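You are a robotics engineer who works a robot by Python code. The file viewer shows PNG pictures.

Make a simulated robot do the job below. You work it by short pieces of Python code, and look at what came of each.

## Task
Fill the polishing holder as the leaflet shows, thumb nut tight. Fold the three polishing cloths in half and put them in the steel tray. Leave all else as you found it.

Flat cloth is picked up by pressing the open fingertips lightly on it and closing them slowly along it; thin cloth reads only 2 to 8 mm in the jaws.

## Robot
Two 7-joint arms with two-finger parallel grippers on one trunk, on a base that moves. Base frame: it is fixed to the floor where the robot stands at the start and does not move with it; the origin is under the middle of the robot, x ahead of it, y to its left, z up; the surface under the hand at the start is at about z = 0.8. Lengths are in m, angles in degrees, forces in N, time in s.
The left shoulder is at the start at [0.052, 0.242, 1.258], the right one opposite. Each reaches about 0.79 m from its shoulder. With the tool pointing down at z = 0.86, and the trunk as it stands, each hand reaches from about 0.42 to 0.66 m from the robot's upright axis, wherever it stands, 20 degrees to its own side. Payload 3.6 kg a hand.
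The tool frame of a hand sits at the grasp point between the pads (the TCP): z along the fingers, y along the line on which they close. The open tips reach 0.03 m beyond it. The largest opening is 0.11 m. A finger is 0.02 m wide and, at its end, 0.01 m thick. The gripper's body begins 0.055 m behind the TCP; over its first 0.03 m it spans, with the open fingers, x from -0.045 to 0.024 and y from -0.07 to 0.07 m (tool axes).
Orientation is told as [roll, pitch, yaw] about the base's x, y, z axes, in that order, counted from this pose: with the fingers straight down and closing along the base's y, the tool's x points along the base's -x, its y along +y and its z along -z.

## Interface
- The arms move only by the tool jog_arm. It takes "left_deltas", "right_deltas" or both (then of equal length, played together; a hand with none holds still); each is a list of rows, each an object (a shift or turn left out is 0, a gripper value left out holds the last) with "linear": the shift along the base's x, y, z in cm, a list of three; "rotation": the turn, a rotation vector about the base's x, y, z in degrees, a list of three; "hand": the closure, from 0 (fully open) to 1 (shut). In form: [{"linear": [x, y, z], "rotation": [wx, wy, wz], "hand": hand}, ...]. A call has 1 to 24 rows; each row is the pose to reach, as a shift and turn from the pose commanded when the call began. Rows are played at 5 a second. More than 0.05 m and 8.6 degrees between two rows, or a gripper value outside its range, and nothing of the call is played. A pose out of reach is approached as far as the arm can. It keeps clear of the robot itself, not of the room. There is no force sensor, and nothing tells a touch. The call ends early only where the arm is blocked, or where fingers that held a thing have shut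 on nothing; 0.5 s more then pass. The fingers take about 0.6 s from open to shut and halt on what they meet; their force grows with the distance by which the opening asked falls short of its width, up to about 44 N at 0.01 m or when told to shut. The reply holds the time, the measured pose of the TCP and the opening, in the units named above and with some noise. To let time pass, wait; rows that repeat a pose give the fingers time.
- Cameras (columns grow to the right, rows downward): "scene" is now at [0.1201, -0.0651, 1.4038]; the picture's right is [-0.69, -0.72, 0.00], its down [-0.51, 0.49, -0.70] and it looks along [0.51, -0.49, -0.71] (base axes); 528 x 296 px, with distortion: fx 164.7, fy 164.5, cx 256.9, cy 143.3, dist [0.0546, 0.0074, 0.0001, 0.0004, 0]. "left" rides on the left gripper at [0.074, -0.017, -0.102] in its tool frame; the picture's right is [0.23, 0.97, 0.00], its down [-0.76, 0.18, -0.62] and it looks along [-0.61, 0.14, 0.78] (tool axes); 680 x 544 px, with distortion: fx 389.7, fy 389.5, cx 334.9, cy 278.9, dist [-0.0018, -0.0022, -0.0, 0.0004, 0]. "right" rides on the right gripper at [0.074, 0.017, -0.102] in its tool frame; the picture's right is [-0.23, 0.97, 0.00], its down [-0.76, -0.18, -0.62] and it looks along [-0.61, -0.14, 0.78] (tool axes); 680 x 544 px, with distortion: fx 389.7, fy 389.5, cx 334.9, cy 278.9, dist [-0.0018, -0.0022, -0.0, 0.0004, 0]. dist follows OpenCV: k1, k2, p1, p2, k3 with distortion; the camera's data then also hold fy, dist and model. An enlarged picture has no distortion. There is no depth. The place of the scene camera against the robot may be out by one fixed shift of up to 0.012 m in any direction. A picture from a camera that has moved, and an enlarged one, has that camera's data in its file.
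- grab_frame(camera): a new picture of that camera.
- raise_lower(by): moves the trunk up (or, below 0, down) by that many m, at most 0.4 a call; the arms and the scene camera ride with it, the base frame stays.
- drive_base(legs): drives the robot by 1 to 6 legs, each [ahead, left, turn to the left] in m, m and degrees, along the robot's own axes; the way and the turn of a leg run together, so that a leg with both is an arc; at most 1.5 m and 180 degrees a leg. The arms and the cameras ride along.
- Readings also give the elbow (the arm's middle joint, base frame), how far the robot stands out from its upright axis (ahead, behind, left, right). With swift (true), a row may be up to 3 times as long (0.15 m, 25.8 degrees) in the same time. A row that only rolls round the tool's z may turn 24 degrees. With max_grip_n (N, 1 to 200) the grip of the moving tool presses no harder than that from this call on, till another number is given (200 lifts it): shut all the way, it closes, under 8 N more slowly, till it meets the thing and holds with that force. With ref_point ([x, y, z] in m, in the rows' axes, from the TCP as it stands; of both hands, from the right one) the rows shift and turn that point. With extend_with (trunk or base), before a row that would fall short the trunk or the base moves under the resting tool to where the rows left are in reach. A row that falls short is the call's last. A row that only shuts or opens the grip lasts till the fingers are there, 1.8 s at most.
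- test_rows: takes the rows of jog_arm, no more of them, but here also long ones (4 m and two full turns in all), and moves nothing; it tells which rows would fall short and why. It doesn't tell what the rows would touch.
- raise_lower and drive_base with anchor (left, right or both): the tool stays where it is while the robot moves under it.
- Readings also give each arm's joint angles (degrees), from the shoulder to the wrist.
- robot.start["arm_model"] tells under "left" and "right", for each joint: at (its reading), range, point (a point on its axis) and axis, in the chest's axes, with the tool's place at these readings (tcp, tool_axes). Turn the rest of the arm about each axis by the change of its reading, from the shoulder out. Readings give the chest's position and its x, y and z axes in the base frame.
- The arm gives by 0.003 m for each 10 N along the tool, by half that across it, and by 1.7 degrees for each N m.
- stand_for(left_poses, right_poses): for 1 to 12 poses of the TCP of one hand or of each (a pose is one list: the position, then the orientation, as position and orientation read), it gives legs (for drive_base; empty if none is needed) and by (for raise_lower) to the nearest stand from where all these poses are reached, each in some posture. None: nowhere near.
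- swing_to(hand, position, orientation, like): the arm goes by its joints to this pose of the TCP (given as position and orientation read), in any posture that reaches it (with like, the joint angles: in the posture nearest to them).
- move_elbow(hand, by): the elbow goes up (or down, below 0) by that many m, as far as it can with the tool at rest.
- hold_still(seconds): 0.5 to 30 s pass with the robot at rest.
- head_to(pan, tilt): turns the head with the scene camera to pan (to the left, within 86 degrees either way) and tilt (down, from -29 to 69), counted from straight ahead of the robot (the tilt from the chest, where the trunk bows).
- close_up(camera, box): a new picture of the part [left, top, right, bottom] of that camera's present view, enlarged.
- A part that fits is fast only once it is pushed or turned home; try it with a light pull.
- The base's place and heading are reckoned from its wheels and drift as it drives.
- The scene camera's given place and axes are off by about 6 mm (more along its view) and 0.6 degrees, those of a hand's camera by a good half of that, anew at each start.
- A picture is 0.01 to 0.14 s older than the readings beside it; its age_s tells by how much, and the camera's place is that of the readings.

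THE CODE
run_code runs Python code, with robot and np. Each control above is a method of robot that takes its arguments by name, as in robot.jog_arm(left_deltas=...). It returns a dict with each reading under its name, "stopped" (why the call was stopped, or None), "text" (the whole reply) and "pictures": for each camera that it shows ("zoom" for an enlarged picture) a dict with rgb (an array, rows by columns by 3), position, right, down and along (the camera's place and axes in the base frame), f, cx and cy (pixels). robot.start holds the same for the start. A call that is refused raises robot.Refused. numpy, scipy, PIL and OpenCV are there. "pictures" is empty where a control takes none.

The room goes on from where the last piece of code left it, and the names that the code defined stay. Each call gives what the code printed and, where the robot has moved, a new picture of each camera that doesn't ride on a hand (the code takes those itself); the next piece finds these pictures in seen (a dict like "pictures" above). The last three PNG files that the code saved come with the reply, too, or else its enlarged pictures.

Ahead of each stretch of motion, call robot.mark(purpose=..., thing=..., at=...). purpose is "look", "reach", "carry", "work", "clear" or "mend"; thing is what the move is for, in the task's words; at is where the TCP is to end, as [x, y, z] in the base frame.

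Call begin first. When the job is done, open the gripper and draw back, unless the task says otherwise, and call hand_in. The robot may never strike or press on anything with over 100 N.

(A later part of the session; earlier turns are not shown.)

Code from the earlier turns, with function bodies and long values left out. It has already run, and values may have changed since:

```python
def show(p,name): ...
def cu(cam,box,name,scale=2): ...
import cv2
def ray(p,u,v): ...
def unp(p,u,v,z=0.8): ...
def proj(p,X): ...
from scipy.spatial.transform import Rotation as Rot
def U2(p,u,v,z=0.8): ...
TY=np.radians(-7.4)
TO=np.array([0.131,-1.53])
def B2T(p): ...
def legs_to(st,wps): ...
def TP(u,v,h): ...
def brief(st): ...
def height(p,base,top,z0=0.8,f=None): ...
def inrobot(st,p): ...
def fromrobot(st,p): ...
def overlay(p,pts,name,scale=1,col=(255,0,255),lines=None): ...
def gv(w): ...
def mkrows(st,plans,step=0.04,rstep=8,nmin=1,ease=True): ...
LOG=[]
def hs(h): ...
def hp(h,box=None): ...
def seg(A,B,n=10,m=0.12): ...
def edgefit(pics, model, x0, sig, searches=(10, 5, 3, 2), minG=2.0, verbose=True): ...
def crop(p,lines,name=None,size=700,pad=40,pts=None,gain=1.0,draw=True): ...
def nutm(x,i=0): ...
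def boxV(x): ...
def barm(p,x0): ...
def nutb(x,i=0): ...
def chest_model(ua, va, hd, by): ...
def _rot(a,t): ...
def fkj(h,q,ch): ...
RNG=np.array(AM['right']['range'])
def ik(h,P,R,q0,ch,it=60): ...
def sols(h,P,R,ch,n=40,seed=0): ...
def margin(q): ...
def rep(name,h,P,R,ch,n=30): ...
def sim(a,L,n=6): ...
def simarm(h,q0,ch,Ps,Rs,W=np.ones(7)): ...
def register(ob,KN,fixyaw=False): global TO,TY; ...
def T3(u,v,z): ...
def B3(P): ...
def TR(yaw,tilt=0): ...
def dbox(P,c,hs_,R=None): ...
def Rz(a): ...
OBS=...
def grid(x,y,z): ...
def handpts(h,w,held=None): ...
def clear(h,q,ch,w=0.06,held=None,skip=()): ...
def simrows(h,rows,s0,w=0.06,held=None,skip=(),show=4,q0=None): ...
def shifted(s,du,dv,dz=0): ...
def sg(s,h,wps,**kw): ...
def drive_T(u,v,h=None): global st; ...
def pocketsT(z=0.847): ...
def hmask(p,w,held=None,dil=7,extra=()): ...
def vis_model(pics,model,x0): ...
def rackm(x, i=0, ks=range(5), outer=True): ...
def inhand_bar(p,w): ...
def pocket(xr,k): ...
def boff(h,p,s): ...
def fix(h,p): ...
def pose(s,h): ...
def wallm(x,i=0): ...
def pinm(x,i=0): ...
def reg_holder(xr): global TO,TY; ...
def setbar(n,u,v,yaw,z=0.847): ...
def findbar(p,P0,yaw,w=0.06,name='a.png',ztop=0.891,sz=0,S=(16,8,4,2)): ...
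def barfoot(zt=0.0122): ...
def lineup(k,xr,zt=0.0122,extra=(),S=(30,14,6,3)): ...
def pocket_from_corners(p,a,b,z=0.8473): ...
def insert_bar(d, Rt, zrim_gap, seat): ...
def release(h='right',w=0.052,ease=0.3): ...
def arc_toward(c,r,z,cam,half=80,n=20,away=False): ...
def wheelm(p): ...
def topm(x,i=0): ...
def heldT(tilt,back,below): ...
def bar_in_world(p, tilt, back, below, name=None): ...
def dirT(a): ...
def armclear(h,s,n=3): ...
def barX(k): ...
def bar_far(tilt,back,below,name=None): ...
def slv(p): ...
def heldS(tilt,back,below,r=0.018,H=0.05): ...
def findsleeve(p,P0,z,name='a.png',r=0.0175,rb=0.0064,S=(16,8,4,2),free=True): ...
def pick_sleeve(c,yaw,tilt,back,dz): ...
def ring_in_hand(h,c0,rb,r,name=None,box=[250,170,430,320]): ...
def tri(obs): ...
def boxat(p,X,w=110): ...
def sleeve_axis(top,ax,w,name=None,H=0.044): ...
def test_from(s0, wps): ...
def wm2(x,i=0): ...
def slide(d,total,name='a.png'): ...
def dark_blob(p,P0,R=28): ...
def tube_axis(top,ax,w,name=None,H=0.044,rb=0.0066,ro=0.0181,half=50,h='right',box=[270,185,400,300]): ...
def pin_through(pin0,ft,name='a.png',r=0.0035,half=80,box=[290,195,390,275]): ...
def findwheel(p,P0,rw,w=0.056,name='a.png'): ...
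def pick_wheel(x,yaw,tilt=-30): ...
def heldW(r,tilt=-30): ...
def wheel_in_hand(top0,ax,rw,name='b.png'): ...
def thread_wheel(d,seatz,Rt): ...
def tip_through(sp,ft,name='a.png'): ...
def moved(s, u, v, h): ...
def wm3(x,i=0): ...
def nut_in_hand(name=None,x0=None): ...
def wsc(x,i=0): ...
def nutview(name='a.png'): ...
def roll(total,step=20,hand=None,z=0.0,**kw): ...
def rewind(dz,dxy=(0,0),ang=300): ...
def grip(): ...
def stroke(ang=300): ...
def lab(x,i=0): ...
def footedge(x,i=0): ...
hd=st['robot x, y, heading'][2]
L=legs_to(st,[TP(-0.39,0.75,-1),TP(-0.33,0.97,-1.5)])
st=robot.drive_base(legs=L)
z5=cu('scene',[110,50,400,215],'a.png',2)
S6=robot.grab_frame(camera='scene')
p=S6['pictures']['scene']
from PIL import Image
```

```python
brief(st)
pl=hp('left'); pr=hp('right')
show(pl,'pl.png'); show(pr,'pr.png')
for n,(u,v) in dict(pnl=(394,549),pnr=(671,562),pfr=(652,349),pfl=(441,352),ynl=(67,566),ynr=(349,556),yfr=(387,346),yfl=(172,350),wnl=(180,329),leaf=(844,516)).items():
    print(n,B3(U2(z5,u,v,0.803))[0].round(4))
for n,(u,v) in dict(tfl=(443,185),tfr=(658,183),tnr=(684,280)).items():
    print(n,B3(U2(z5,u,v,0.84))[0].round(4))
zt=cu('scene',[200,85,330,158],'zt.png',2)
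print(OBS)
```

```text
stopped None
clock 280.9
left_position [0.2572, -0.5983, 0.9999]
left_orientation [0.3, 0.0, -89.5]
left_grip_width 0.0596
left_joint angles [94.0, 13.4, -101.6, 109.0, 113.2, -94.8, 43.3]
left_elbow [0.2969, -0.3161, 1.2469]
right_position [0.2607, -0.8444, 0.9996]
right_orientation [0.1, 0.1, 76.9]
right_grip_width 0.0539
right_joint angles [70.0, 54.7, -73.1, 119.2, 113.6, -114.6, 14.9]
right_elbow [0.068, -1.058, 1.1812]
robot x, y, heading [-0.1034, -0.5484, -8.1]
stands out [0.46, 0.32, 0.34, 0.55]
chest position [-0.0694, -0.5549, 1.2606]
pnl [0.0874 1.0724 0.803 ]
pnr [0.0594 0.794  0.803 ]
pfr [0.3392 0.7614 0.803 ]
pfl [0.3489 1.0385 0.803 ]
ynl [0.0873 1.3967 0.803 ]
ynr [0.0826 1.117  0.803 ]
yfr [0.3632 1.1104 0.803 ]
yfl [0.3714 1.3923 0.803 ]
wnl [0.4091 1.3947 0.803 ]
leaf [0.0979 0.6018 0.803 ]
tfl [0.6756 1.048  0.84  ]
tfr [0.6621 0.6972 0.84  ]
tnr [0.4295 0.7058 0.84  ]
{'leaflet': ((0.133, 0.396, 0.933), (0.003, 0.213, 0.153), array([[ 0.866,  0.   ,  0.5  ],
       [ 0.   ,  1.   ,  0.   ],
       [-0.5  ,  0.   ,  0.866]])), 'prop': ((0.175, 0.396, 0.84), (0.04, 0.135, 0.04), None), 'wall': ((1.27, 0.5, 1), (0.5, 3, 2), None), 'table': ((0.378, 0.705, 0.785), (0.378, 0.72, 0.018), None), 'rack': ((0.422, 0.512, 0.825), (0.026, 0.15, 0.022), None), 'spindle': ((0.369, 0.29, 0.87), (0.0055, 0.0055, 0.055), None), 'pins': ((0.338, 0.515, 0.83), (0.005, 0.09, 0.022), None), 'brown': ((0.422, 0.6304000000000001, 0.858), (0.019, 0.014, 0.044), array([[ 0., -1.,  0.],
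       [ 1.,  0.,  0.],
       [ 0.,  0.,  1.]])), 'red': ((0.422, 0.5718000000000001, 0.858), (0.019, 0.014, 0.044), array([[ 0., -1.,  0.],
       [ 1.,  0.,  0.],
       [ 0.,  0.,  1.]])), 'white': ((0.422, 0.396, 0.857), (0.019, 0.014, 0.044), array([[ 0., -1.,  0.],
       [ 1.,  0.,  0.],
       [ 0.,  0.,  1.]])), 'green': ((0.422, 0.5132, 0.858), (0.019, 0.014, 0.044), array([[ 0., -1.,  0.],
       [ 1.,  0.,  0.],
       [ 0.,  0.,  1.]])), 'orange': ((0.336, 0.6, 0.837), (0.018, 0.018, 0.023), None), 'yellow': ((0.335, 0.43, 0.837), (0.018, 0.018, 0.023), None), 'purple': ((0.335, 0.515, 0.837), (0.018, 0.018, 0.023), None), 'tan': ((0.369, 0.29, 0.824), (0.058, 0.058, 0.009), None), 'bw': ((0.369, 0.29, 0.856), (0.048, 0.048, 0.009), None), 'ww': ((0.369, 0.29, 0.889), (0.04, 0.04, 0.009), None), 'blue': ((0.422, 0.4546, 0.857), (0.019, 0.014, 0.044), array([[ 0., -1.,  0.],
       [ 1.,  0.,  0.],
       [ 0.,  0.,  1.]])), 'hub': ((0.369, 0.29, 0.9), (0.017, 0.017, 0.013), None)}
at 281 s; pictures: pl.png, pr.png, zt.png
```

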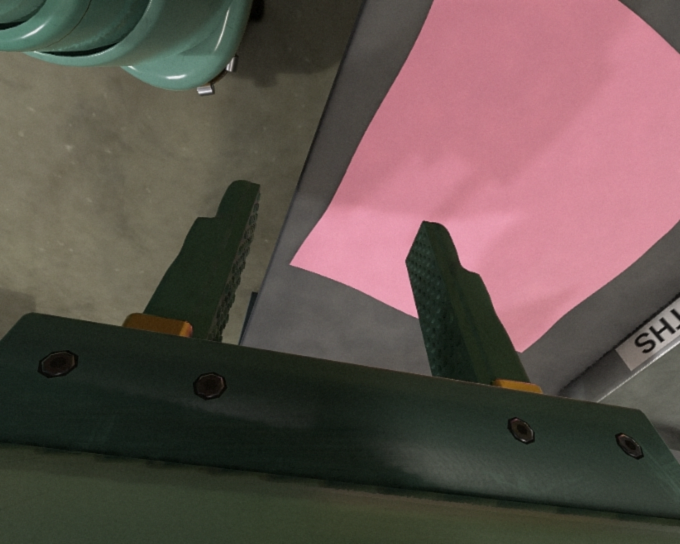

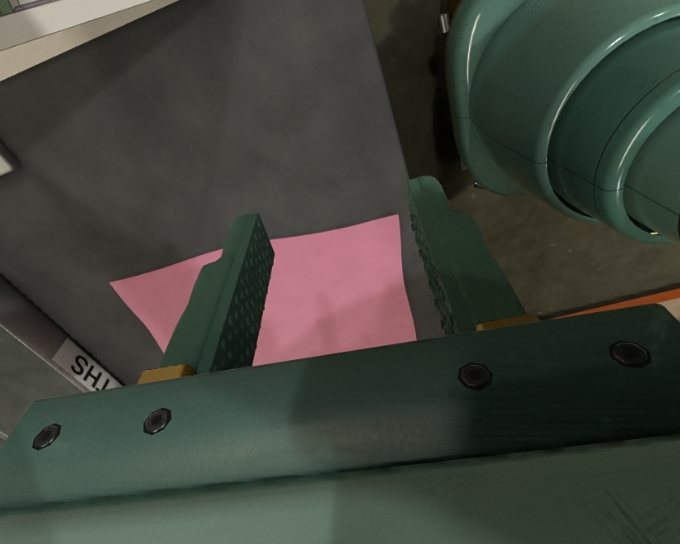

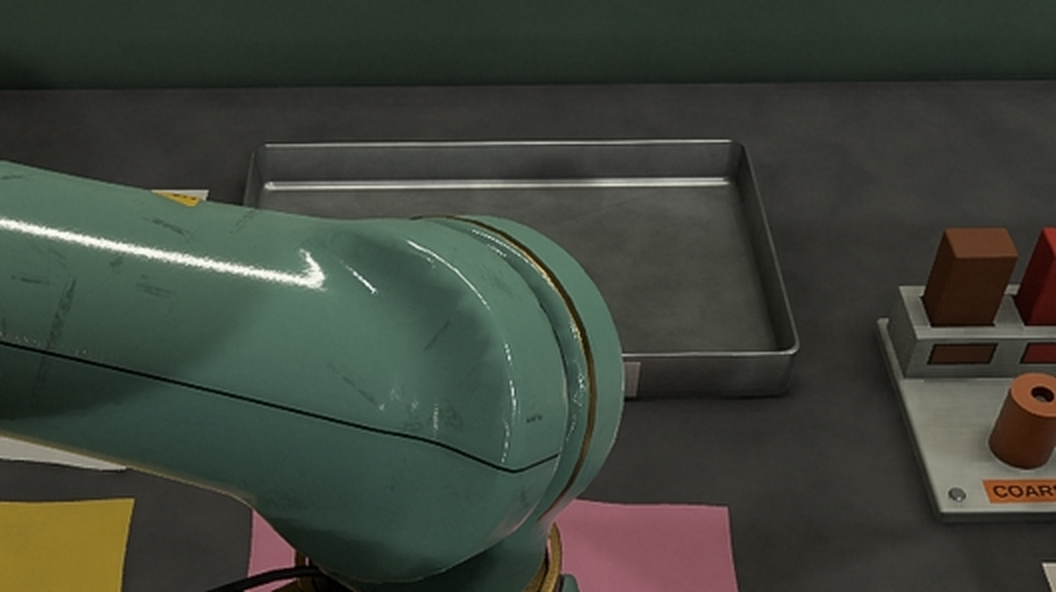

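```python
zy=cu('scene',[195,95,245,123],'zy.png',2)
for n,(p,u,v) in dict(pnl=(pl,290,264),pfl=(pl,522,353),pnr=(pr,398.5,214),pfr=(pr,110,282),e1=(pl,365,0),e2=(pl,243,340),e3=(pr,362,0),e4=(pr,408,175)).items():
    print(n,B3(unp(p,u,v,0.803))[0].round(4))
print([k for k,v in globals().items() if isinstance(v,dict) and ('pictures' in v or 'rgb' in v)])
```

```text
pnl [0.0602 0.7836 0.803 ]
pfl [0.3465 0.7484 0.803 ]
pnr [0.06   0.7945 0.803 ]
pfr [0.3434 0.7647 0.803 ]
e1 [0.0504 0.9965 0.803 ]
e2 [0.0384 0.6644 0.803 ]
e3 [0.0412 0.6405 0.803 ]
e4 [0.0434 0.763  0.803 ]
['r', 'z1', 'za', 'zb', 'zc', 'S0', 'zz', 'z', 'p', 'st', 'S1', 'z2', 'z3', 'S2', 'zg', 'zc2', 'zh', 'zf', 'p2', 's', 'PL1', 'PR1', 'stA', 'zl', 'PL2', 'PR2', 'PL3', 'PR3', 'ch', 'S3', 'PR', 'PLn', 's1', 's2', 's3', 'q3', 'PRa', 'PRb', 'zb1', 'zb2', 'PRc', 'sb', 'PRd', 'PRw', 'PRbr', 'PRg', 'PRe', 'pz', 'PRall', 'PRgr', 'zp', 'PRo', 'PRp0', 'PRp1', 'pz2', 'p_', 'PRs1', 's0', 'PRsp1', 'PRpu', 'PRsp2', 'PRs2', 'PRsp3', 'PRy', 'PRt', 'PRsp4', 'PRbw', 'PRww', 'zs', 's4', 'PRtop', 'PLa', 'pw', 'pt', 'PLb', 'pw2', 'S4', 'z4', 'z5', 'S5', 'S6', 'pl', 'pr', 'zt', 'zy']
at 281 s; pictures: zy.png
```

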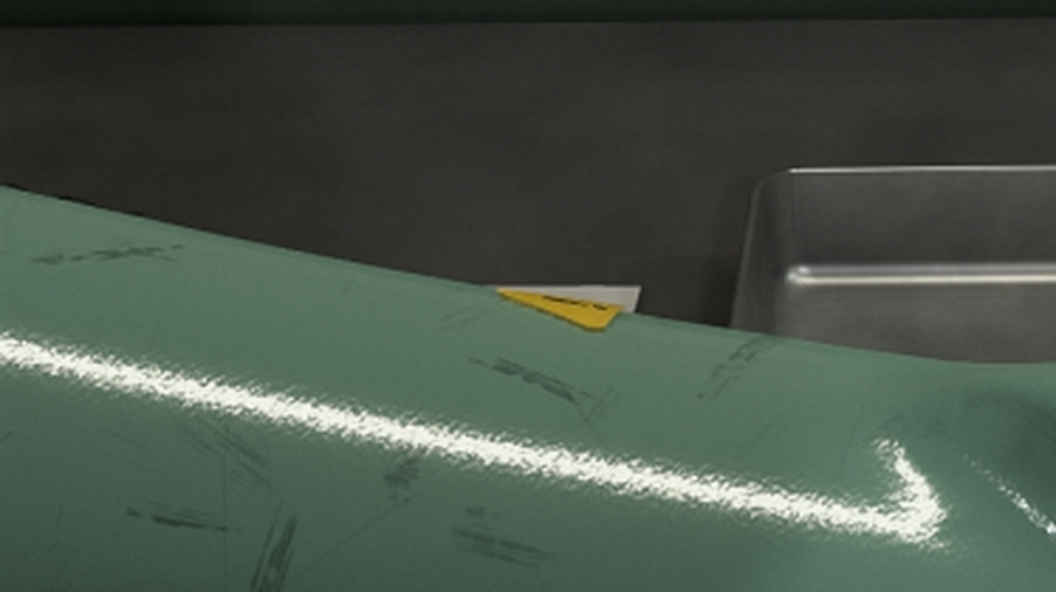

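```python
def half(u,v): return ((u+0.5)/2-0.5,(v+0.5)/2-0.5)
def tri2(obs):
    A=np.zeros((3,3));b=np.zeros(3)
    for p,u,v in obs:
        o,d=ray(p,u,v); d=d/np.linalg.norm(d); M=np.eye(3)-np.outer(d,d); A+=M; b+=M@o
    X=np.linalg.solve(A,b); res=[]
    for p,u,v in obs:
        o,d=ray(p,u,v); d=d/np.linalg.norm(d); res.append(np.linalg.norm(np.cross(X-o,d)))
    return X,np.round(res,4)
for obs in ([(pl,290,264),(pr,398.5,214)],[(pl,522,353),(pr,110,282)],[(pl,290,264),(pr,398.5,214),(z5,*half(671,562))],[(pl,522,353),(pr,110,282),(z5,*half(652,349))]):
    X,r_=tri2(obs); print(B3(X)[0].round(4),r_)
def topT(p,u0,u1,v0,v1,z=0.805,res=0.001,name='top.png'):
    H=int((u1-u0)/res);W=int((v1-v0)/res)
    U,V=np.meshgrid(u1-np.arange(H)*res,v1-np.arange(W)*res,indexing='ij')
    c,s_=np.cos(TY),np.sin(TY)
    P=np.stack([TO[0]+c*U.ravel()-s_*V.ravel(),TO[1]+s_*U.ravel()+c*V.ravel(),np.full(U.size,z)],1)
    uv=proj(p,P).reshape(H,W,2).astype(np.float32)
    im=np.ascontiguousarray(cv2.remap(p['rgb'],uv[...,0],uv[...,1],cv2.INTER_CUBIC))
    for x in np.arange(np.ceil(u0/0.05)*0.05,u1,0.05):
        r=int(round((u1-x)/res)); cv2.line(im,(0,r),(12,r),(255,255,0),1); cv2.putText(im,'%.2f'%x,(14,r+4),0,0.4,(255,255,0),1)
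    for y in np.arange(np.ceil(v0/0.05)*0.05,v1,0.05):
        c=int(round((v1-y)/res)); cv2.line(im,(c,0),(c,12),(255,255,0),1); cv2.putText(im,'%.2f'%y,(c-15,24),0,0.4,(255,255,0),1)
    if name: Image.fromarray(im).save(name)
    return im
topT(z5,-0.03,0.8,0.5,1.5,0.805,0.001,'t1.png')
show(z5,'z5.png')
```

```text
[0.0595 0.7897 0.8113] [0.0003 0.0003]
[0.3326 0.7591 0.815 ] [0.0007 0.0007]
[0.0589 0.792  0.8094] [0.003  0.0014 0.0038]
[0.3325 0.761  0.8137] [0.0026 0.0015 0.0037]
at 281 s; pictures: t1.png, z5.png
```

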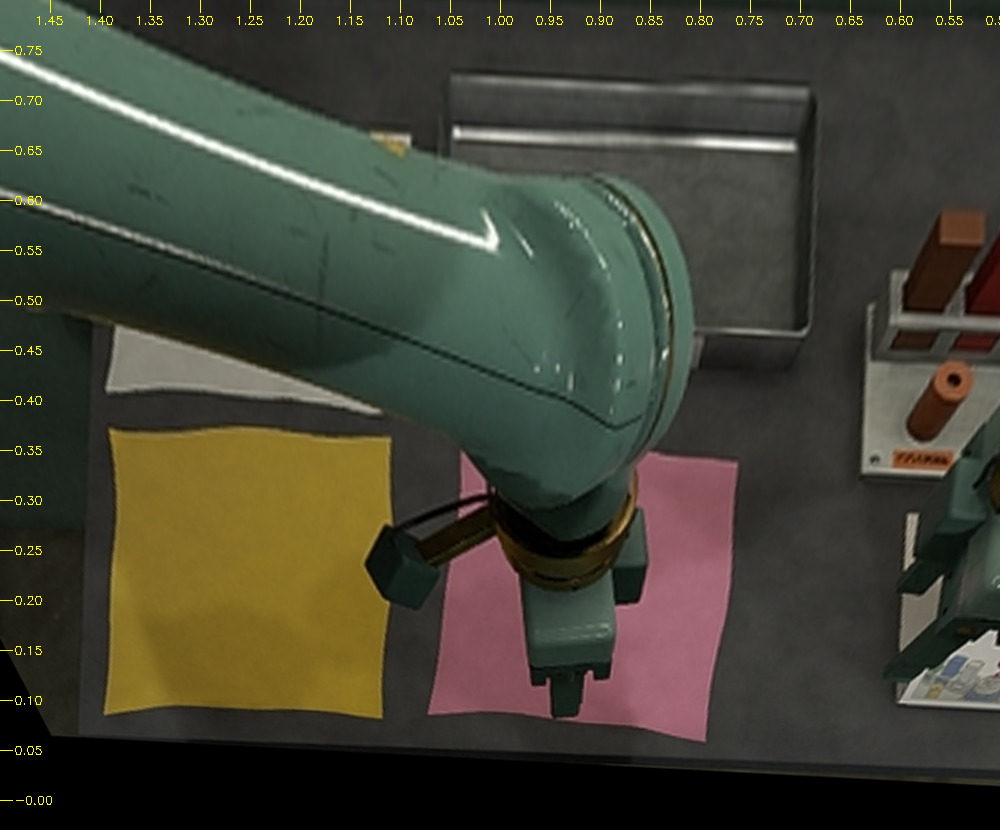

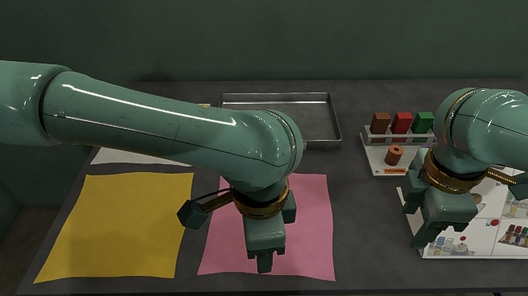

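```python
TO_old,TY_old=TO.copy(),TY
ob={'a':T3(0.0655,1.42,0.8),'b':T3(0.0375,0.66,0.8)}
register(ob,{'a':np.array([0.0,1.428]),'b':np.array([0.0,0.6675])})
print('robot',B2T(st['robot x, y, heading']).round(3),st['robot x, y, heading'][2]-np.degrees(TY))
print([k for k in st.keys()])
last=None
for L in LOG:
    if 'chest position' not in L: continue
    c=inrobot(L,L['chest position'])
    ks=[k for k in L if k.startswith('chest') and k!='chest position']
    if last is None or abs(c[2]-last)>0.004:
        print(L['clock'],c.round(3),[(k,L[k]) for k in ks],L['stands out'],L['robot x, y, heading'][2]); last=c[2]
print(RNG)
```

```text
TO [ 0.1319 -1.5315] TY -7.30994284813326 {'a': array([-0.,  0.]), 'b': array([ 0., -0.])}
robot [-0.358  0.945] -0.7900571518667396
['stopped', 'text', 'clock', 'left_position', 'left_orientation', 'left_grip_width', 'left_joint angles', 'left_elbow', 'right_position', 'right_orientation', 'right_grip_width', 'right_joint angles', 'right_elbow', 'trunk travel left (down, up)', 'robot x, y, heading', 'stands out', 'chest position', 'chest axes', 'head pan, tilt', 'pictures']
14.7 [0.033 0.001 1.259] [('chest axes', [[0.9903, -0.1052, -0.0909], [0.1057, 0.9944, -0.0001], [0.0904, -0.0095, 0.9959]])] [0.61, 0.32, 0.47, 0.38] -6.1
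70.0 [ 0.055 -0.001  1.18 ] [('chest axes', [[-0.8202, 0.5511, -0.1538], [-0.5577, -0.83, 0.0002], [-0.1275, 0.0859, 0.9881]])] [0.44, 0.3, 0.58, 0.85] 146.2
198.7 [ 0.033 -0.001  1.26 ] [('chest axes', [[-0.8272, 0.5547, -0.0898], [-0.557, -0.8305, 0.0], [-0.0746, 0.0501, 0.996]])] [0.42, 0.31, 0.42, 0.73] 146.2
[[ -66.  170.]
 [ -23.  147.]
 [-147.  147.]
 [   2.  144.]
 [-164.  164.]
 [-164.  164.]
 [-172.  172.]]
at 281 s; pictures: none, as the robot has not moved
```

```python
print(st['trunk travel left (down, up)'], min(L['stands out'][0] for L in LOG if 'stands out' in L))
def rb(P): return fromrobot(st,P)
lines=[]
for z_ in (0.6,0.8,1.0):
    lines.append(np.array([rb([x,0,z_]) for x in np.linspace(0.0,0.3,7)]))
for x in (0.1,0.15,0.2):
    lines.append(np.array([rb([x,0,z_]) for z_ in np.linspace(0.3,1.0,8)]))
overlay(pr,[],'o1.png',2,lines=lines)
print(inrobot(st,pr['position']),inrobot(st,pl['position']))
overlay(pl,[],'o2.png',2,lines=lines)
```

```text
[-0.374, 0.389] 0.42
[ 0.3799 -0.3112  1.101 ] [0.3344 0.0706 1.1009]
at 281 s; pictures: o1.png, o2.png
```

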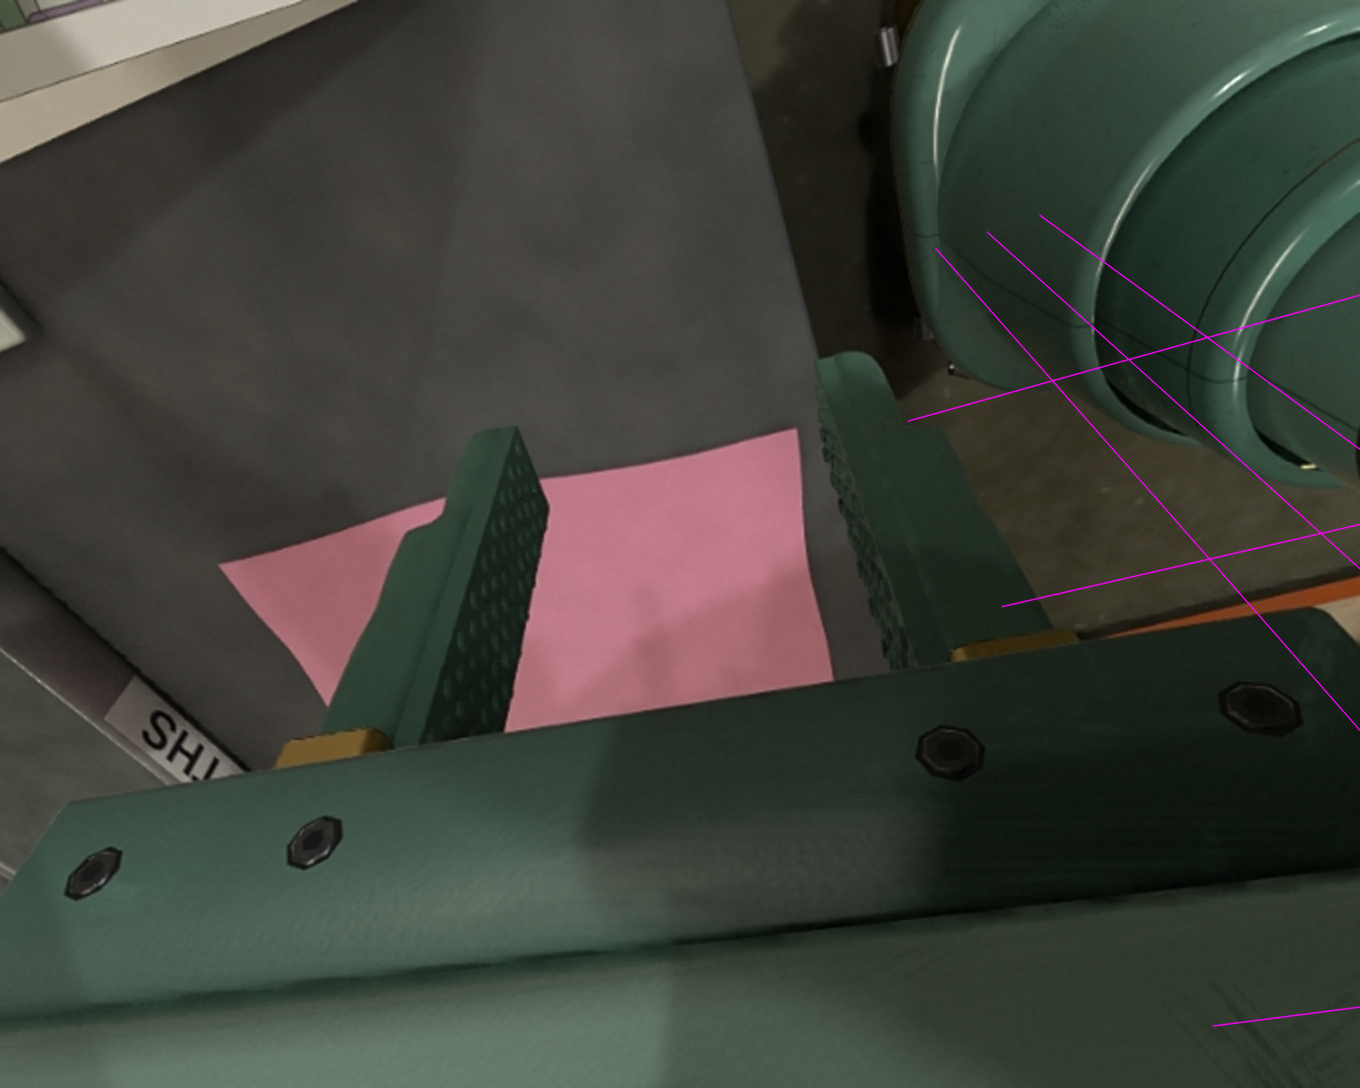

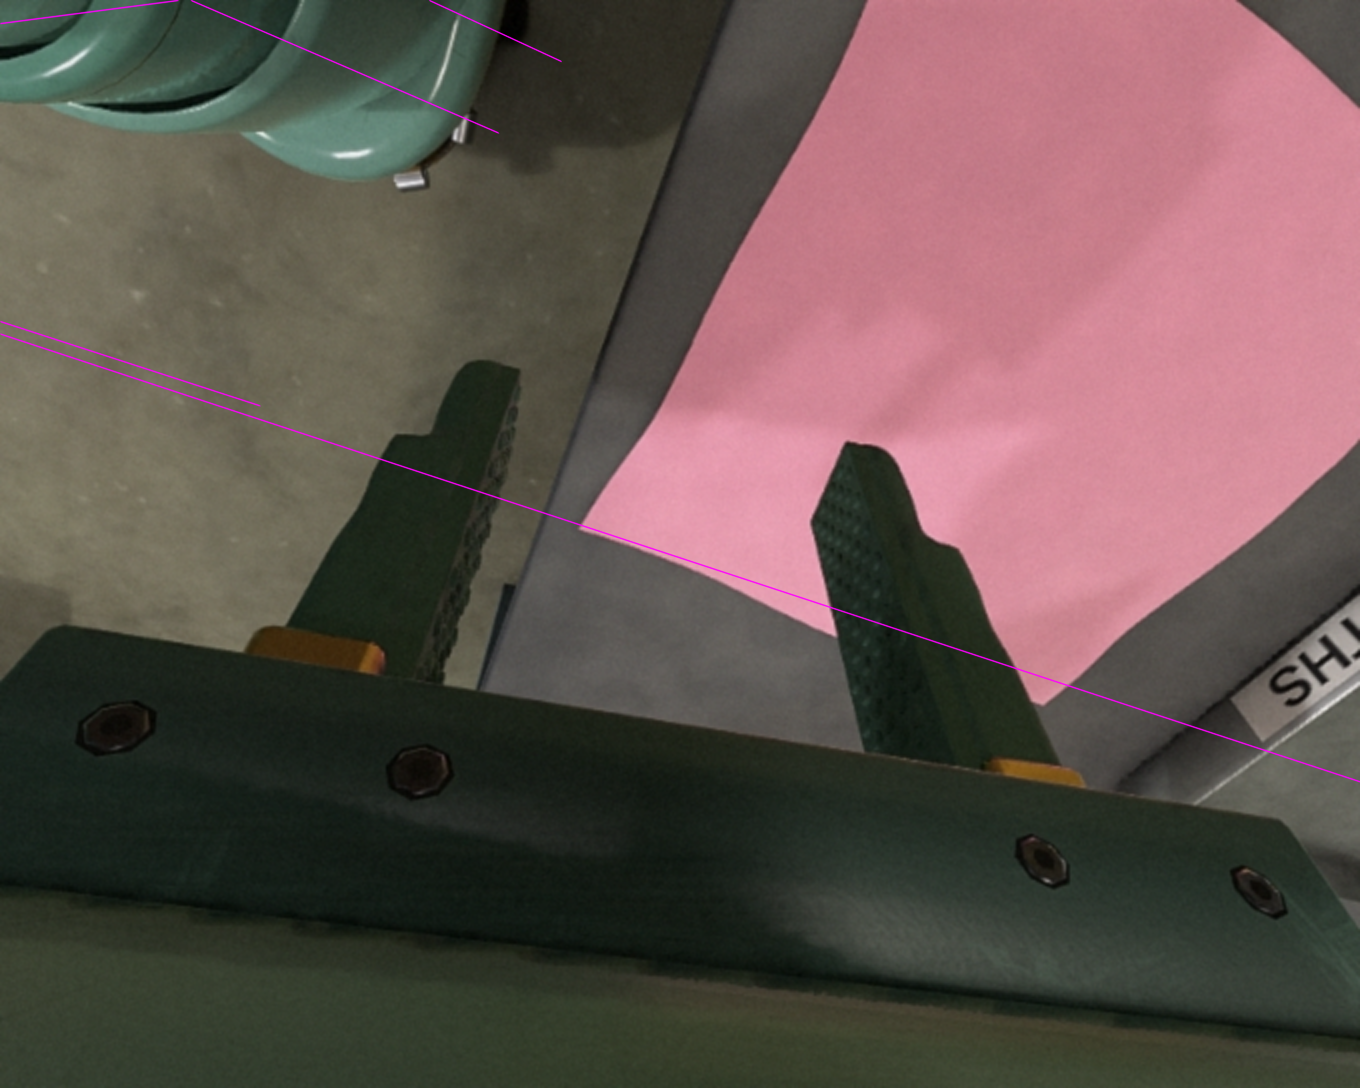

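```python
def onplaneY(p,u,v,s=None):
    s=s or st
    o,d=ray(p,u,v); a=inrobot(s,o); b=inrobot(s,o+d); t=-a[1]/(b[1]-a[1]); return a+(b-a)*t
for uv in [(918,232),(940,240),(1010,288),(1070,322),(1088,325),(1140,352),(1192,378),(1225,381),(1245,378),(1300,400),(1358,430)]:
    print(uv,onplaneY(pr,*half(*uv)).round(3))
zr=hp('right',[430,0,680,260]); show(zr,'zr.png')
sc=S6['pictures']['scene']
print(inrobot(st,sc['position']))
for uv in [(765,848),(765,870)]:
    o,d=ray(sc,(uv[0]+.5)/3-.5,(uv[1]+.5)/3-.5); a=inrobot(st,o); b=inrobot(st,o+d); print(uv,[(z_,(a+(b-a)*(z_-a[2])/(b[2]-a[2])).round(3)[0]) for z_ in (1.2,1.1,1.0,0.8,0.6,0.3)])
```

```text
(918, 232) [0.203 0.    0.243]
(940, 240) [0.191 0.    0.284]
(1010, 288) [0.174 0.    0.439]
(1070, 322) [0.159 0.    0.526]
(1088, 325) [0.151 0.    0.538]
(1140, 352) [0.14  0.    0.595]
(1192, 378) [0.13  0.    0.643]
(1225, 381) [0.118 0.    0.655]
(1245, 378) [0.107 0.    0.658]
(1300, 400) [0.097 0.    0.693]
(1358, 430) [0.091 0.    0.732]
[ 0.1447 -0.002   1.4011]
(765, 848) [(1.2, np.float64(0.155)), (1.1, np.float64(0.16)), (1.0, np.float64(0.166)), (0.8, np.float64(0.176)), (0.6, np.float64(0.186)), (0.3, np.float64(0.202))]
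(765, 870) [(1.2, np.float64(0.151)), (1.1, np.float64(0.153)), (1.0, np.float64(0.156)), (0.8, np.float64(0.162)), (0.6, np.float64(0.168)), (0.3, np.float64(0.176))]
at 281 s; pictures: zr.png
```

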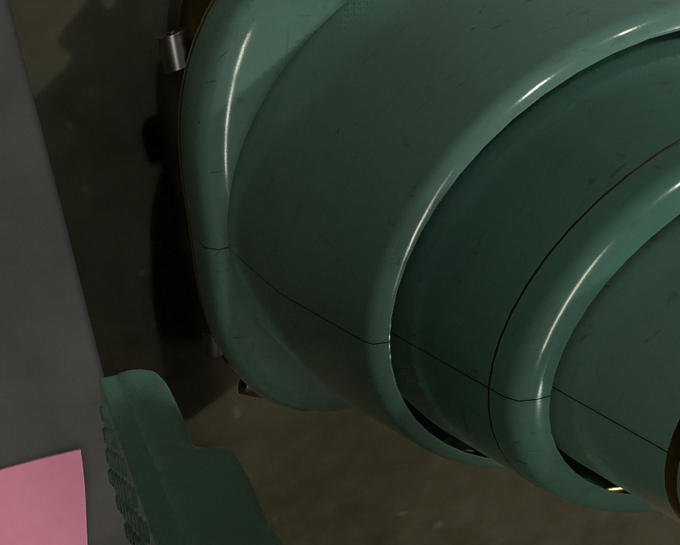

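```python
a=topT(pl,-0.02,0.36,0.72,1.1,0.808,0.0005,None); b=topT(pr,-0.02,0.36,0.72,1.1,0.808,0.0005,None)
Image.fromarray(np.hstack([a,b])).save('t2.png')
zp1=hp('left',[270,60,470,290]); show(zp1,'zp1.png')
zs1=cu('scene',[205,135,305,215],'zs1.png',2)
```

```text
at 281 s; pictures: t2.png, zp1.png, zs1.png
```

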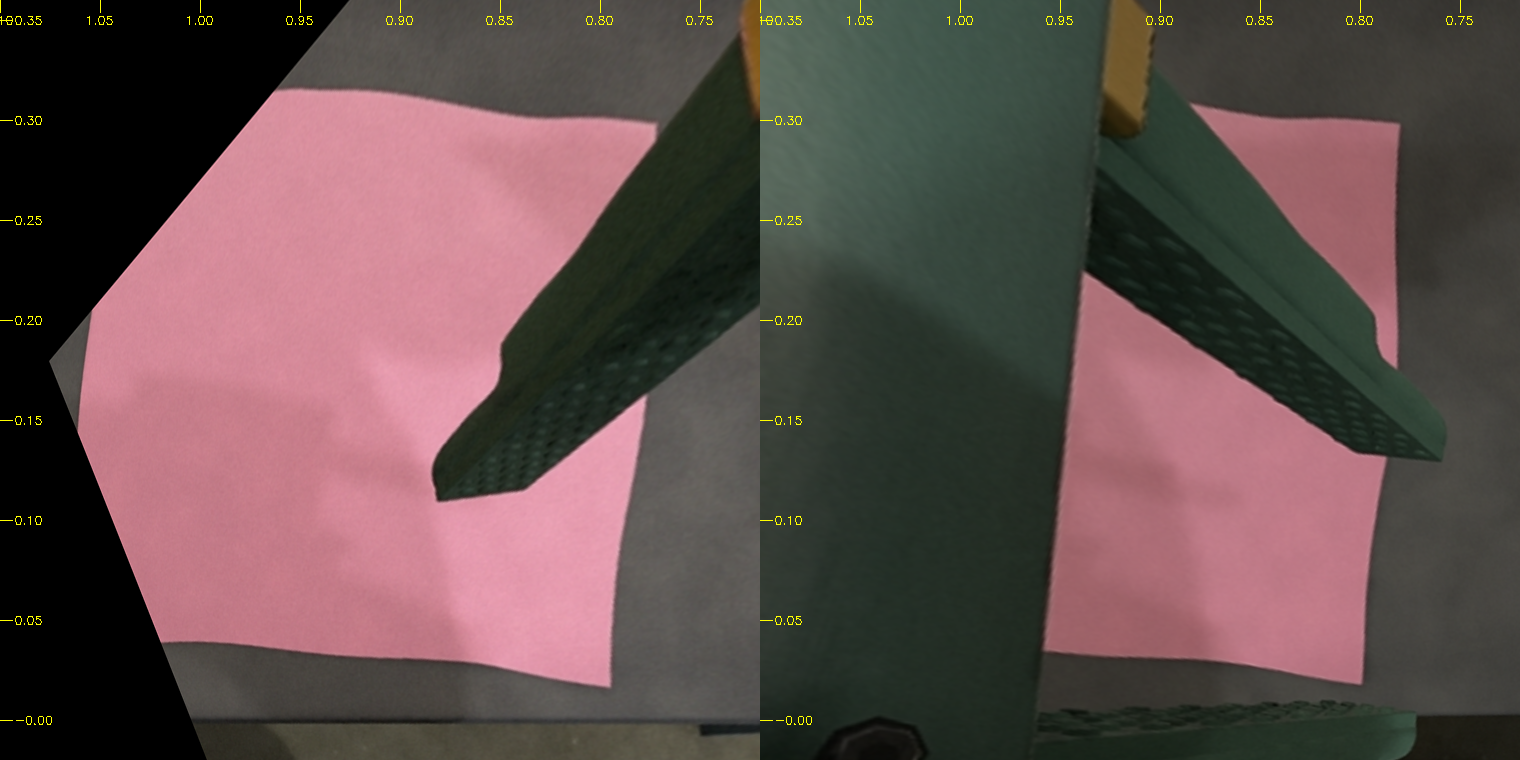

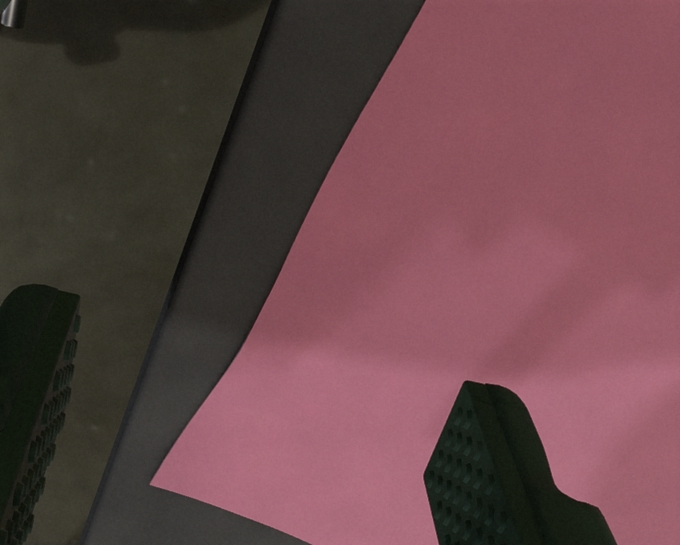

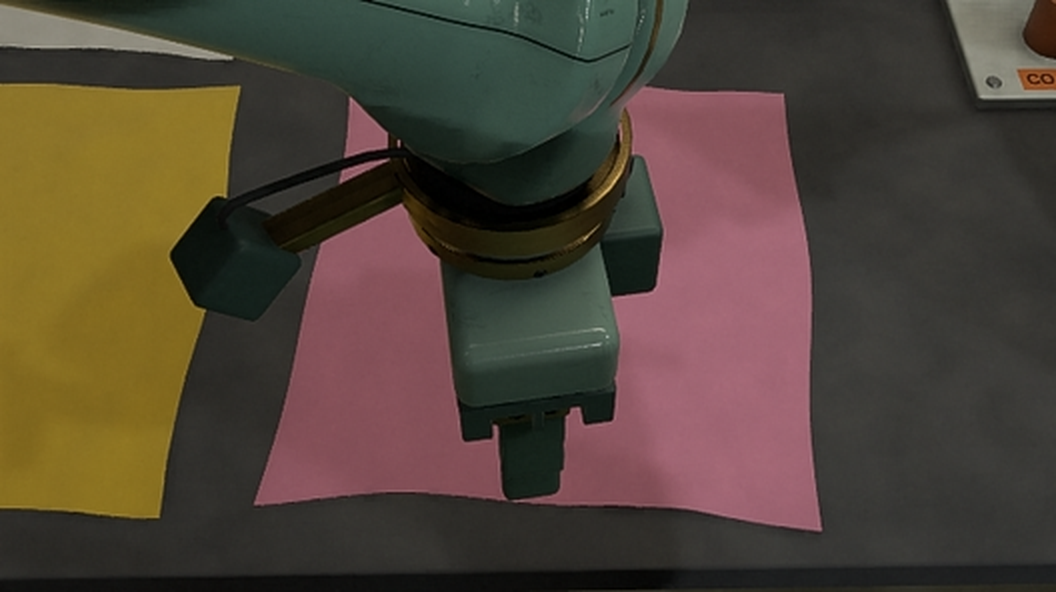

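```python
for n,(u,v) in dict(pnl=(255,505),pnr=(822,531),pfr=(783,94),pfl=(349,97),ynr=(160,518),yfr=(240,87),wnr=(232,60)).items():
    print(n,B3(U2(zs1,u,v,0.806))[0].round(4))
for n,(u,v,z_) in dict(fl=(262,144,.845),fr=(738,141,.845),nr=(797,351,.845),nrb=(785,394,.803),frb=(730,182,.805),flb=(268,186,.805)).items():
    print(n,B3(U2(zt,u,v,z_))[0].round(4))
print('rim h',[B3(x)[0].round(4) for x in height(zt,(700,397),(704,354),0.803,lambda p,u,v:ray(p,*half(u,v)))])
def lowered(s,by):
    pitch=np.interp(-by,[0,0.08,0.2,0.35],[5.2,8.85,13.5,30]); s=dict(s); x,y,h=s['robot x, y, heading']
    M=Rz(h)@Rot.from_euler('y',pitch,degrees=True).as_matrix()
    s['chest axes']=M.T; s['chest position']=fromrobot(s,[0.36*np.sin(np.radians(pitch)),0,1.26+by]); return s
def HR(h,phi=0,dyaw=0,psi=0):
    R=TR(-90 if h=='left' else 90,psi)
    ax=Rz(np.degrees(TY))@np.array([0,1,0.])
    return Rz(dyaw)@Rot.from_rotvec(-phi*ax,degrees=True).as_matrix()@R
TIP=0.0263
def TT(u,v,z,R): return T3(u,v,z)-R[:,2]*TIP
print(HR('left',30,0,0)[:,2],HR('left',0,0,20)[:,2],HR('right',0,0,20)[:,2])
_,_,pts,_=fkj('left',st['left_joint angles'],st); print(np.linalg.norm(np.diff(pts,axis=0),axis=1).round(3),inrobot(st,pts[1]))
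q=np.array(st['left_joint angles'])
for e in (2,10,20,30,40,60):
    q[3]=e; _,_,pts,_=fkj('left',q,st); print(e,np.linalg.norm(pts[5]-pts[1]).round(4),end='; ')
def wd(s,h,P,R):
    _,_,pts,_=fkj(h,st[h+'_joint angles'],s); 
    P0,R0_,pp,_=fkj(h,st[h+'_joint angles'],s); L=np.linalg.norm(P0-pp[5])
    return np.linalg.norm(P-R[:,2]*L-pts[1])
print()
for by in (0,-0.1,-0.2,-0.25):
  for (ru,rv,rh) in [(-0.2,0.9,0),(-0.2,0.97,0),(-0.2,1.0,-5)]:
    s=lowered(moved(st,ru,rv,rh),by); o=[]
    for (u,z,phi) in [(0.58,0.93,45),(0.52,0.875,35),(0.45,0.815,20)]:
        o.append([round(wd(s,h,TT(u,v,z,HR(h,phi)),HR(h,phi)),3) for h,v in (('left',1.005),('right',0.765))])
    print(by,(ru,rv,rh),np.array(o).tolist())
  s=lowered(moved(st,-0.2,1.275,0),by); print('   white',[round(wd(s,h,TT(0.485,v,0.803,HR(h,0)),HR(h,0)),3) for h,v in (('left',1.395),('right',1.155))])
```

```text
pnl [0.0324 1.0799 0.806 ]
pnr [0.0151 0.803  0.806 ]
pfr [0.2939 0.781  0.806 ]
pfl [0.2961 1.0574 0.806 ]
ynr [0.0267 1.1254 0.806 ]
yfr [0.3057 1.128  0.806 ]
wnr [0.3292 1.1367 0.806 ]
fl [0.6086 1.0742 0.845 ]
fr [0.6063 0.7326 0.845 ]
nr [0.3849 0.7305 0.845 ]
nrb [0.3903 0.7294 0.803 ]
frb [0.6126 0.7316 0.805 ]
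flb [0.6137 1.0747 0.805 ]
rim h [array([0.3886, 0.7836, 0.803 ]), array([0.3891, 0.7858, 0.8395])]
[ 0.4959 -0.0636 -0.866 ] [-0.0435 -0.3392 -0.9397] [ 0.0435  0.3392 -0.9397]
[0.068 0.094 0.22  0.097 0.196 0.055] [0.0538 0.2402 1.2594]
2 0.6009; 10 0.6028; 20 0.601; 30 0.5947; 40 0.5838; 60 0.5489; 
0 (-0.2, 0.9, 0) [[0.617, 0.611], [0.598, 0.591], [0.593, 0.586]]
0 (-0.2, 0.97, 0) [[0.636, 0.602], [0.617, 0.583], [0.612, 0.578]]
0 (-0.2, 1.0, -5) [[0.626, 0.622], [0.608, 0.602], [0.604, 0.596]]
   white [np.float64(0.688), np.float64(0.688)]
-0.1 (-0.2, 0.9, 0) [[0.569, 0.563], [0.545, 0.538], [0.534, 0.527]]
-0.1 (-0.2, 0.97, 0) [[0.59, 0.554], [0.566, 0.528], [0.556, 0.517]]
-0.1 (-0.2, 1.0, -5) [[0.579, 0.574], [0.556, 0.548], [0.546, 0.536]]
   white [np.float64(0.633), np.float64(0.633)]
-0.2 (-0.2, 0.9, 0) [[0.542, 0.536], [0.512, 0.504], [0.494, 0.486]]
-0.2 (-0.2, 0.97, 0) [[0.564, 0.526], [0.535, 0.494], [0.518, 0.476]]
-0.2 (-0.2, 1.0, -5) [[0.553, 0.546], [0.524, 0.515], [0.508, 0.496]]
   white [np.float64(0.596), np.float64(0.596)]
-0.25 (-0.2, 0.9, 0) [[0.516, 0.509], [0.483, 0.475], [0.461, 0.453]]
-0.25 (-0.2, 0.97, 0) [[0.539, 0.499], [0.507, 0.464], [0.487, 0.442]]
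-0.25 (-0.2, 1.0, -5) [[0.527, 0.519], [0.496, 0.485], [0.476, 0.463]]
   white [np.float64(0.563), np.float64(0.563)]
at 281 s; pictures: none, as the robot has not moved
```

```python
TV=0.900
OBS['trayN']=((0.388,TV,0.821),(0.002,0.172,0.019),None); OBS['trayF']=((0.612,TV,0.821),(0.002,0.172,0.019),None)
OBS['trayL']=((0.5,TV+0.172,0.821),(0.112,0.002,0.019),None); OBS['trayR']=((0.5,TV-0.172,0.821),(0.112,0.002,0.019),None)
def simlower(s,by0,by1,anchor=False):
    s2=dict(s)
    for h in ('left','right'):
        q=np.array(s[h+'_joint angles'],float); P,R,_,_=fkj(h,q,s)
        for t in np.linspace(0,1,11)[1:]:
            c=lowered(s,by0+(by1-by0)*t); Pn=P+(0 if anchor else np.array([0,0,(by1-by0)*t]))
            q=simarm(h,q,c,[Pn],[R])[0][0]
        s2[h+'_joint angles']=q; s2[h+'_position']=Pn
    s2['chest axes']=c['chest axes']; s2['chest position']=c['chest position']; return s2
def both(s,plan,w=0.03,skip=('table',),show=3):
    rows=mkrows(s,plan); s=dict(s)
    for h in plan:
        print('  ',h[0],end=''); t=simrows(h,rows,s,w=w,skip=skip,show=show)
        for k in ('_joint angles','_position','_orientation'): s[h+k]=t[h+k]
    return s
def lay(h,pts,half=0.12,g=None,vc=None):
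    v=(vc or TV)+(half if h=='left' else -half)
    return [(TT(u,v,z,HR(h,phi)),HR(h,phi),g) for u,z,phi in pts]
def pin(h,u,v,z,phi=0,dyaw=0,g=None): R=HR(h,phi,dyaw); return (TT(u,v,z,R),R,g)
def trial(by,ru,rv,rh):
    print('=====',by,ru,rv,rh)
    s=moved(simlower(dict(st),0,by),ru,rv,rh)
    for h in ('left','right'): armclear(h,s,2)
    print('pink'); s=both(s,{'left':[pin('left',0.17,1.043,0.803)],'right':[pin('right',0.158,0.803,0.803)]})
    s=both(s,{'left':[pin('left',0.18,1.043,0.93)]+lay('left',[(0.35,0.99,20),(0.5,0.98,40),(0.58,0.93,45)]),'right':[pin('right',0.17,0.803,0.93)]+lay('right',[(0.35,0.99,20),(0.5,0.98,40),(0.58,0.93,45)])})
    s=both(s,{h:lay(h,[(0.52,0.875,35),(0.45,0.815,20)]) for h in ('left','right')},w=0.005)
    print('yellow'); s=both(s,{'left':lay('left',[(0.42,0.9,15)])+[pin('left',0.19,1.36,0.88),pin('left',0.17,1.385,0.803)],'right':lay('right',[(0.42,0.9,15)])+[pin('right',0.19,1.12,0.88),pin('right',0.17,1.145,0.803)]})
    s=both(s,{'left':[pin('left',0.18,1.385,0.93)]+lay('left',[(0.5,0.98,40),(0.58,0.93,45)]),'right':[pin('right',0.17,1.145,0.93)]+lay('right',[(0.5,0.98,40),(0.58,0.93,45)])})
    return s
s=trial(-0.13,-0.2,1.02,-4)
s=trial(-0.13,-0.2,0.98,0)
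```

```text
===== -0.13 -0.2 1.02 -4
   arm [(('wrist', 'table'), 0.148), (('cam', 'table'), 0.157)]
   arm [(('fore', 'leaflet'), 0.036), (('cam', 'leaflet'), 0.049)]
pink
   l n 2 end q [  93.   22. -104.  119.  104.  -95.   41.] el [0.205 1.324 1.081] margins [ 72.  38.  43.  25.  54.  68. 124.]
   [(('body', 'trayN'), (0.153, 1)), (('body', 'trayL'), (0.155, 1)), (('fing', 'trayN'), (0.181, 1))]
   r n 2 end q [  68.   51.  -76.  130.  105. -115.   20.] el [0.042 0.538 1.012] margins [ 98.  74.  71.  14.  53.  49. 152.]
   [(('fore', 'leaflet'), (0.038, 1)), (('upper', 'leaflet'), (0.06, 1)), (('cam', 'leaflet'), (0.061, 0))]
   l n 15 end q [ 97.   2. -91.  45.  69. -69. -11.] el [0.213 1.214 1.103] margins [ 55.  25.  44.  23.  34.  57. 129.]
   [(('fing', 'trayL'), (0.082, 14)), (('fing', 'trayF'), (0.086, 14)), (('body', 'trayL'), (0.101, 14))]
   r n 15 end q [ 81.  17. -54.  55.  57. -72. -43.] el [0.157 0.684 1.04 ] margins [ 75.  40.  71.  11.  28.  36. 129.]
   [(('upper', 'leaflet'), (-0.002, 11)), (('fore', 'leaflet'), (0.003, 11)), (('fing', 'trayR'), (0.082, 14))]
   l n 6 end q [ 89.   9. -91.  64.  88. -86.  -1.] el [0.21  1.253 1.062] margins [ 74.  26.  55.  46.  76.  78. 162.]
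   [(('fing', 'trayN'), (0.025, 5)), (('body', 'trayN'), (0.036, 5)), (('fing', 'trayL'), (0.04, 4))]
   r n 6 end q [ 70.  25. -56.  73.  76. -98. -27.] el [0.121 0.646 0.99 ] margins [ 90.  41.  91.  55.  88.  66. 131.]
   [(('upper', 'leaflet'), (-0.005, 5)), (('fore', 'leaflet'), (0.004, 5)), (('fing', 'trayN'), (0.025, 5))]
yellow
   l n 16 end q [ 85.  88. -97. 128. 100. -86. -19.] el [-0.039  1.563  1.113] margins [ 71.  32.  50.  14.  45.  58. 153.]
   [(('fing', 'trayN'), (0.014, 0)), (('fing', 'trayL'), (0.04, 0)), (('body', 'trayN'), (0.048, 0))]
   r n 16 end q [  75.  -14.  -86.   82.  104. -119.   40.] el [0.143 0.857 1.   ] margins [ 83.   9.  61.  47.  44.  35. 128.]
   [(('upper', 'leaflet'), (-0.006, 1)), (('fore', 'leaflet'), (0.001, 2)), (('fing', 'trayN'), (0.014, 0))]
   l n 19 end q [ 94.   2. -83.  45.  64. -72. -13.] el [0.212 1.213 1.091] margins [ 68.  25.  51.  13.  32.  49. 151.]
   [(('fing', 'trayL'), (0.082, 18)), (('fing', 'trayF'), (0.086, 18)), (('body', 'trayL'), (0.101, 18))]
   r n 19 end q [ 79.  16. -49.  55.  54. -73. -44.] el [0.157 0.69  1.032] margins [ 74.   8.  62.  39.  36.  31. 121.]
   [(('upper', 'leaflet'), (-0.005, 14)), (('fore', 'leaflet'), (0.004, 14)), (('fing', 'trayR'), (0.082, 18))]
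===== -0.13 -0.2 0.98 0
   arm [(('wrist', 'table'), 0.148), (('cam', 'table'), 0.157)]
   arm [(('fore', 'leaflet'), 0.009), (('cam', 'leaflet'), 0.039)]
pink
   l n 4 end q [  93.   25. -103.  120.  104.  -95.   36.] el [0.178 1.326 1.079] margins [ 71.  37.  44.  24.  52.  68. 123.]
   [(('body', 'trayN'), (0.153, 3)), (('body', 'trayL'), (0.155, 3)), (('fing', 'trayN'), (0.181, 3))]
   r n 4 end q [  68.   49.  -78.  132.  104. -116.   29.] el [0.082 0.523 1.009] margins [ 97.  72.  69.  12.  51.  48. 143.]
   [(('fore', 'leaflet'), (0.011, 0)), (('upper', 'leaflet'), (0.023, 3)), (('cam', 'leaflet'), (0.045, 0))]
   l n 15 end q [ 96.   1. -89.  44.  69. -66. -17.] el [0.198 1.196 1.1  ] margins [ 56.  24.  44.  21.  34.  58. 134.]
   [(('fing', 'trayL'), (0.082, 14)), (('fing', 'trayF'), (0.086, 14)), (('body', 'trayL'), (0.101, 14))]
   r n 15 end q [ 80.  21. -56.  62.  56. -76. -34.] el [0.173 0.65  1.034] margins [ 74.  44.  69.   9.  28.  36. 135.]
   [(('upper', 'leaflet'), (-0.03, 12)), (('fore', 'leaflet'), (-0.024, 11)), (('fing', 'trayR'), (0.082, 14))]
   l n 6 end q [ 88.   9. -90.  64.  87. -86.  -6.] el [0.192 1.24  1.059] margins [ 75.  25.  57.  44.  77.  78. 157.]
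   [(('fing', 'trayN'), (0.025, 5)), (('body', 'trayN'), (0.036, 5)), (('fing', 'trayL'), (0.04, 5))]
   r n 6 end q [  69.   28.  -57.   78.   77. -100.  -20.] el [0.14  0.616 0.988] margins [ 91.  44.  90.  62.  87.  64. 139.]
   [(('upper', 'leaflet'), (-0.036, 4)), (('fore', 'leaflet'), (-0.027, 4)), (('fing', 'trayN'), (0.025, 5))]
yellow
   l n 16 end q [ 84.  86. -94. 122. 103. -87. -27.] el [-0.064  1.531  1.109] margins [ 72.  32.  53.  20.  44.  58. 145.]
   [(('fing', 'trayN'), (0.014, 0)), (('fing', 'trayL'), (0.04, 0)), (('body', 'trayN'), (0.048, 0))]
   r n 16 end q [  75.  -17.  -85.   77.  103. -117.   41.] el [0.15  0.857 1.005] margins [ 83.   6.  62.  47.  45.  36. 126.]
   [(('upper', 'leaflet'), (-0.035, 0)), (('fore', 'leaflet'), (-0.028, 2)), (('fing', 'trayN'), (0.014, 0))]
   l n 19 end q [ 93.   0. -82.  44.  64. -69. -18.] el [0.196 1.195 1.089] margins [ 69.  23.  54.  19.  33.  48. 146.]
   [(('fing', 'trayL'), (0.082, 18)), (('fing', 'trayF'), (0.086, 18)), (('body', 'trayL'), (0.101, 18))]
   r n 19 end q [ 78.  19. -51.  62.  54. -78. -35.] el [0.172 0.656 1.026] margins [ 74.   6.  62.  38.  37.  31. 120.]
   [(('upper', 'leaflet'), (-0.032, 16)), (('fore', 'leaflet'), (-0.023, 16)), (('fing', 'trayR'), (0.082, 18))]
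at 281 s; pictures: none, as the robot has not moved
```

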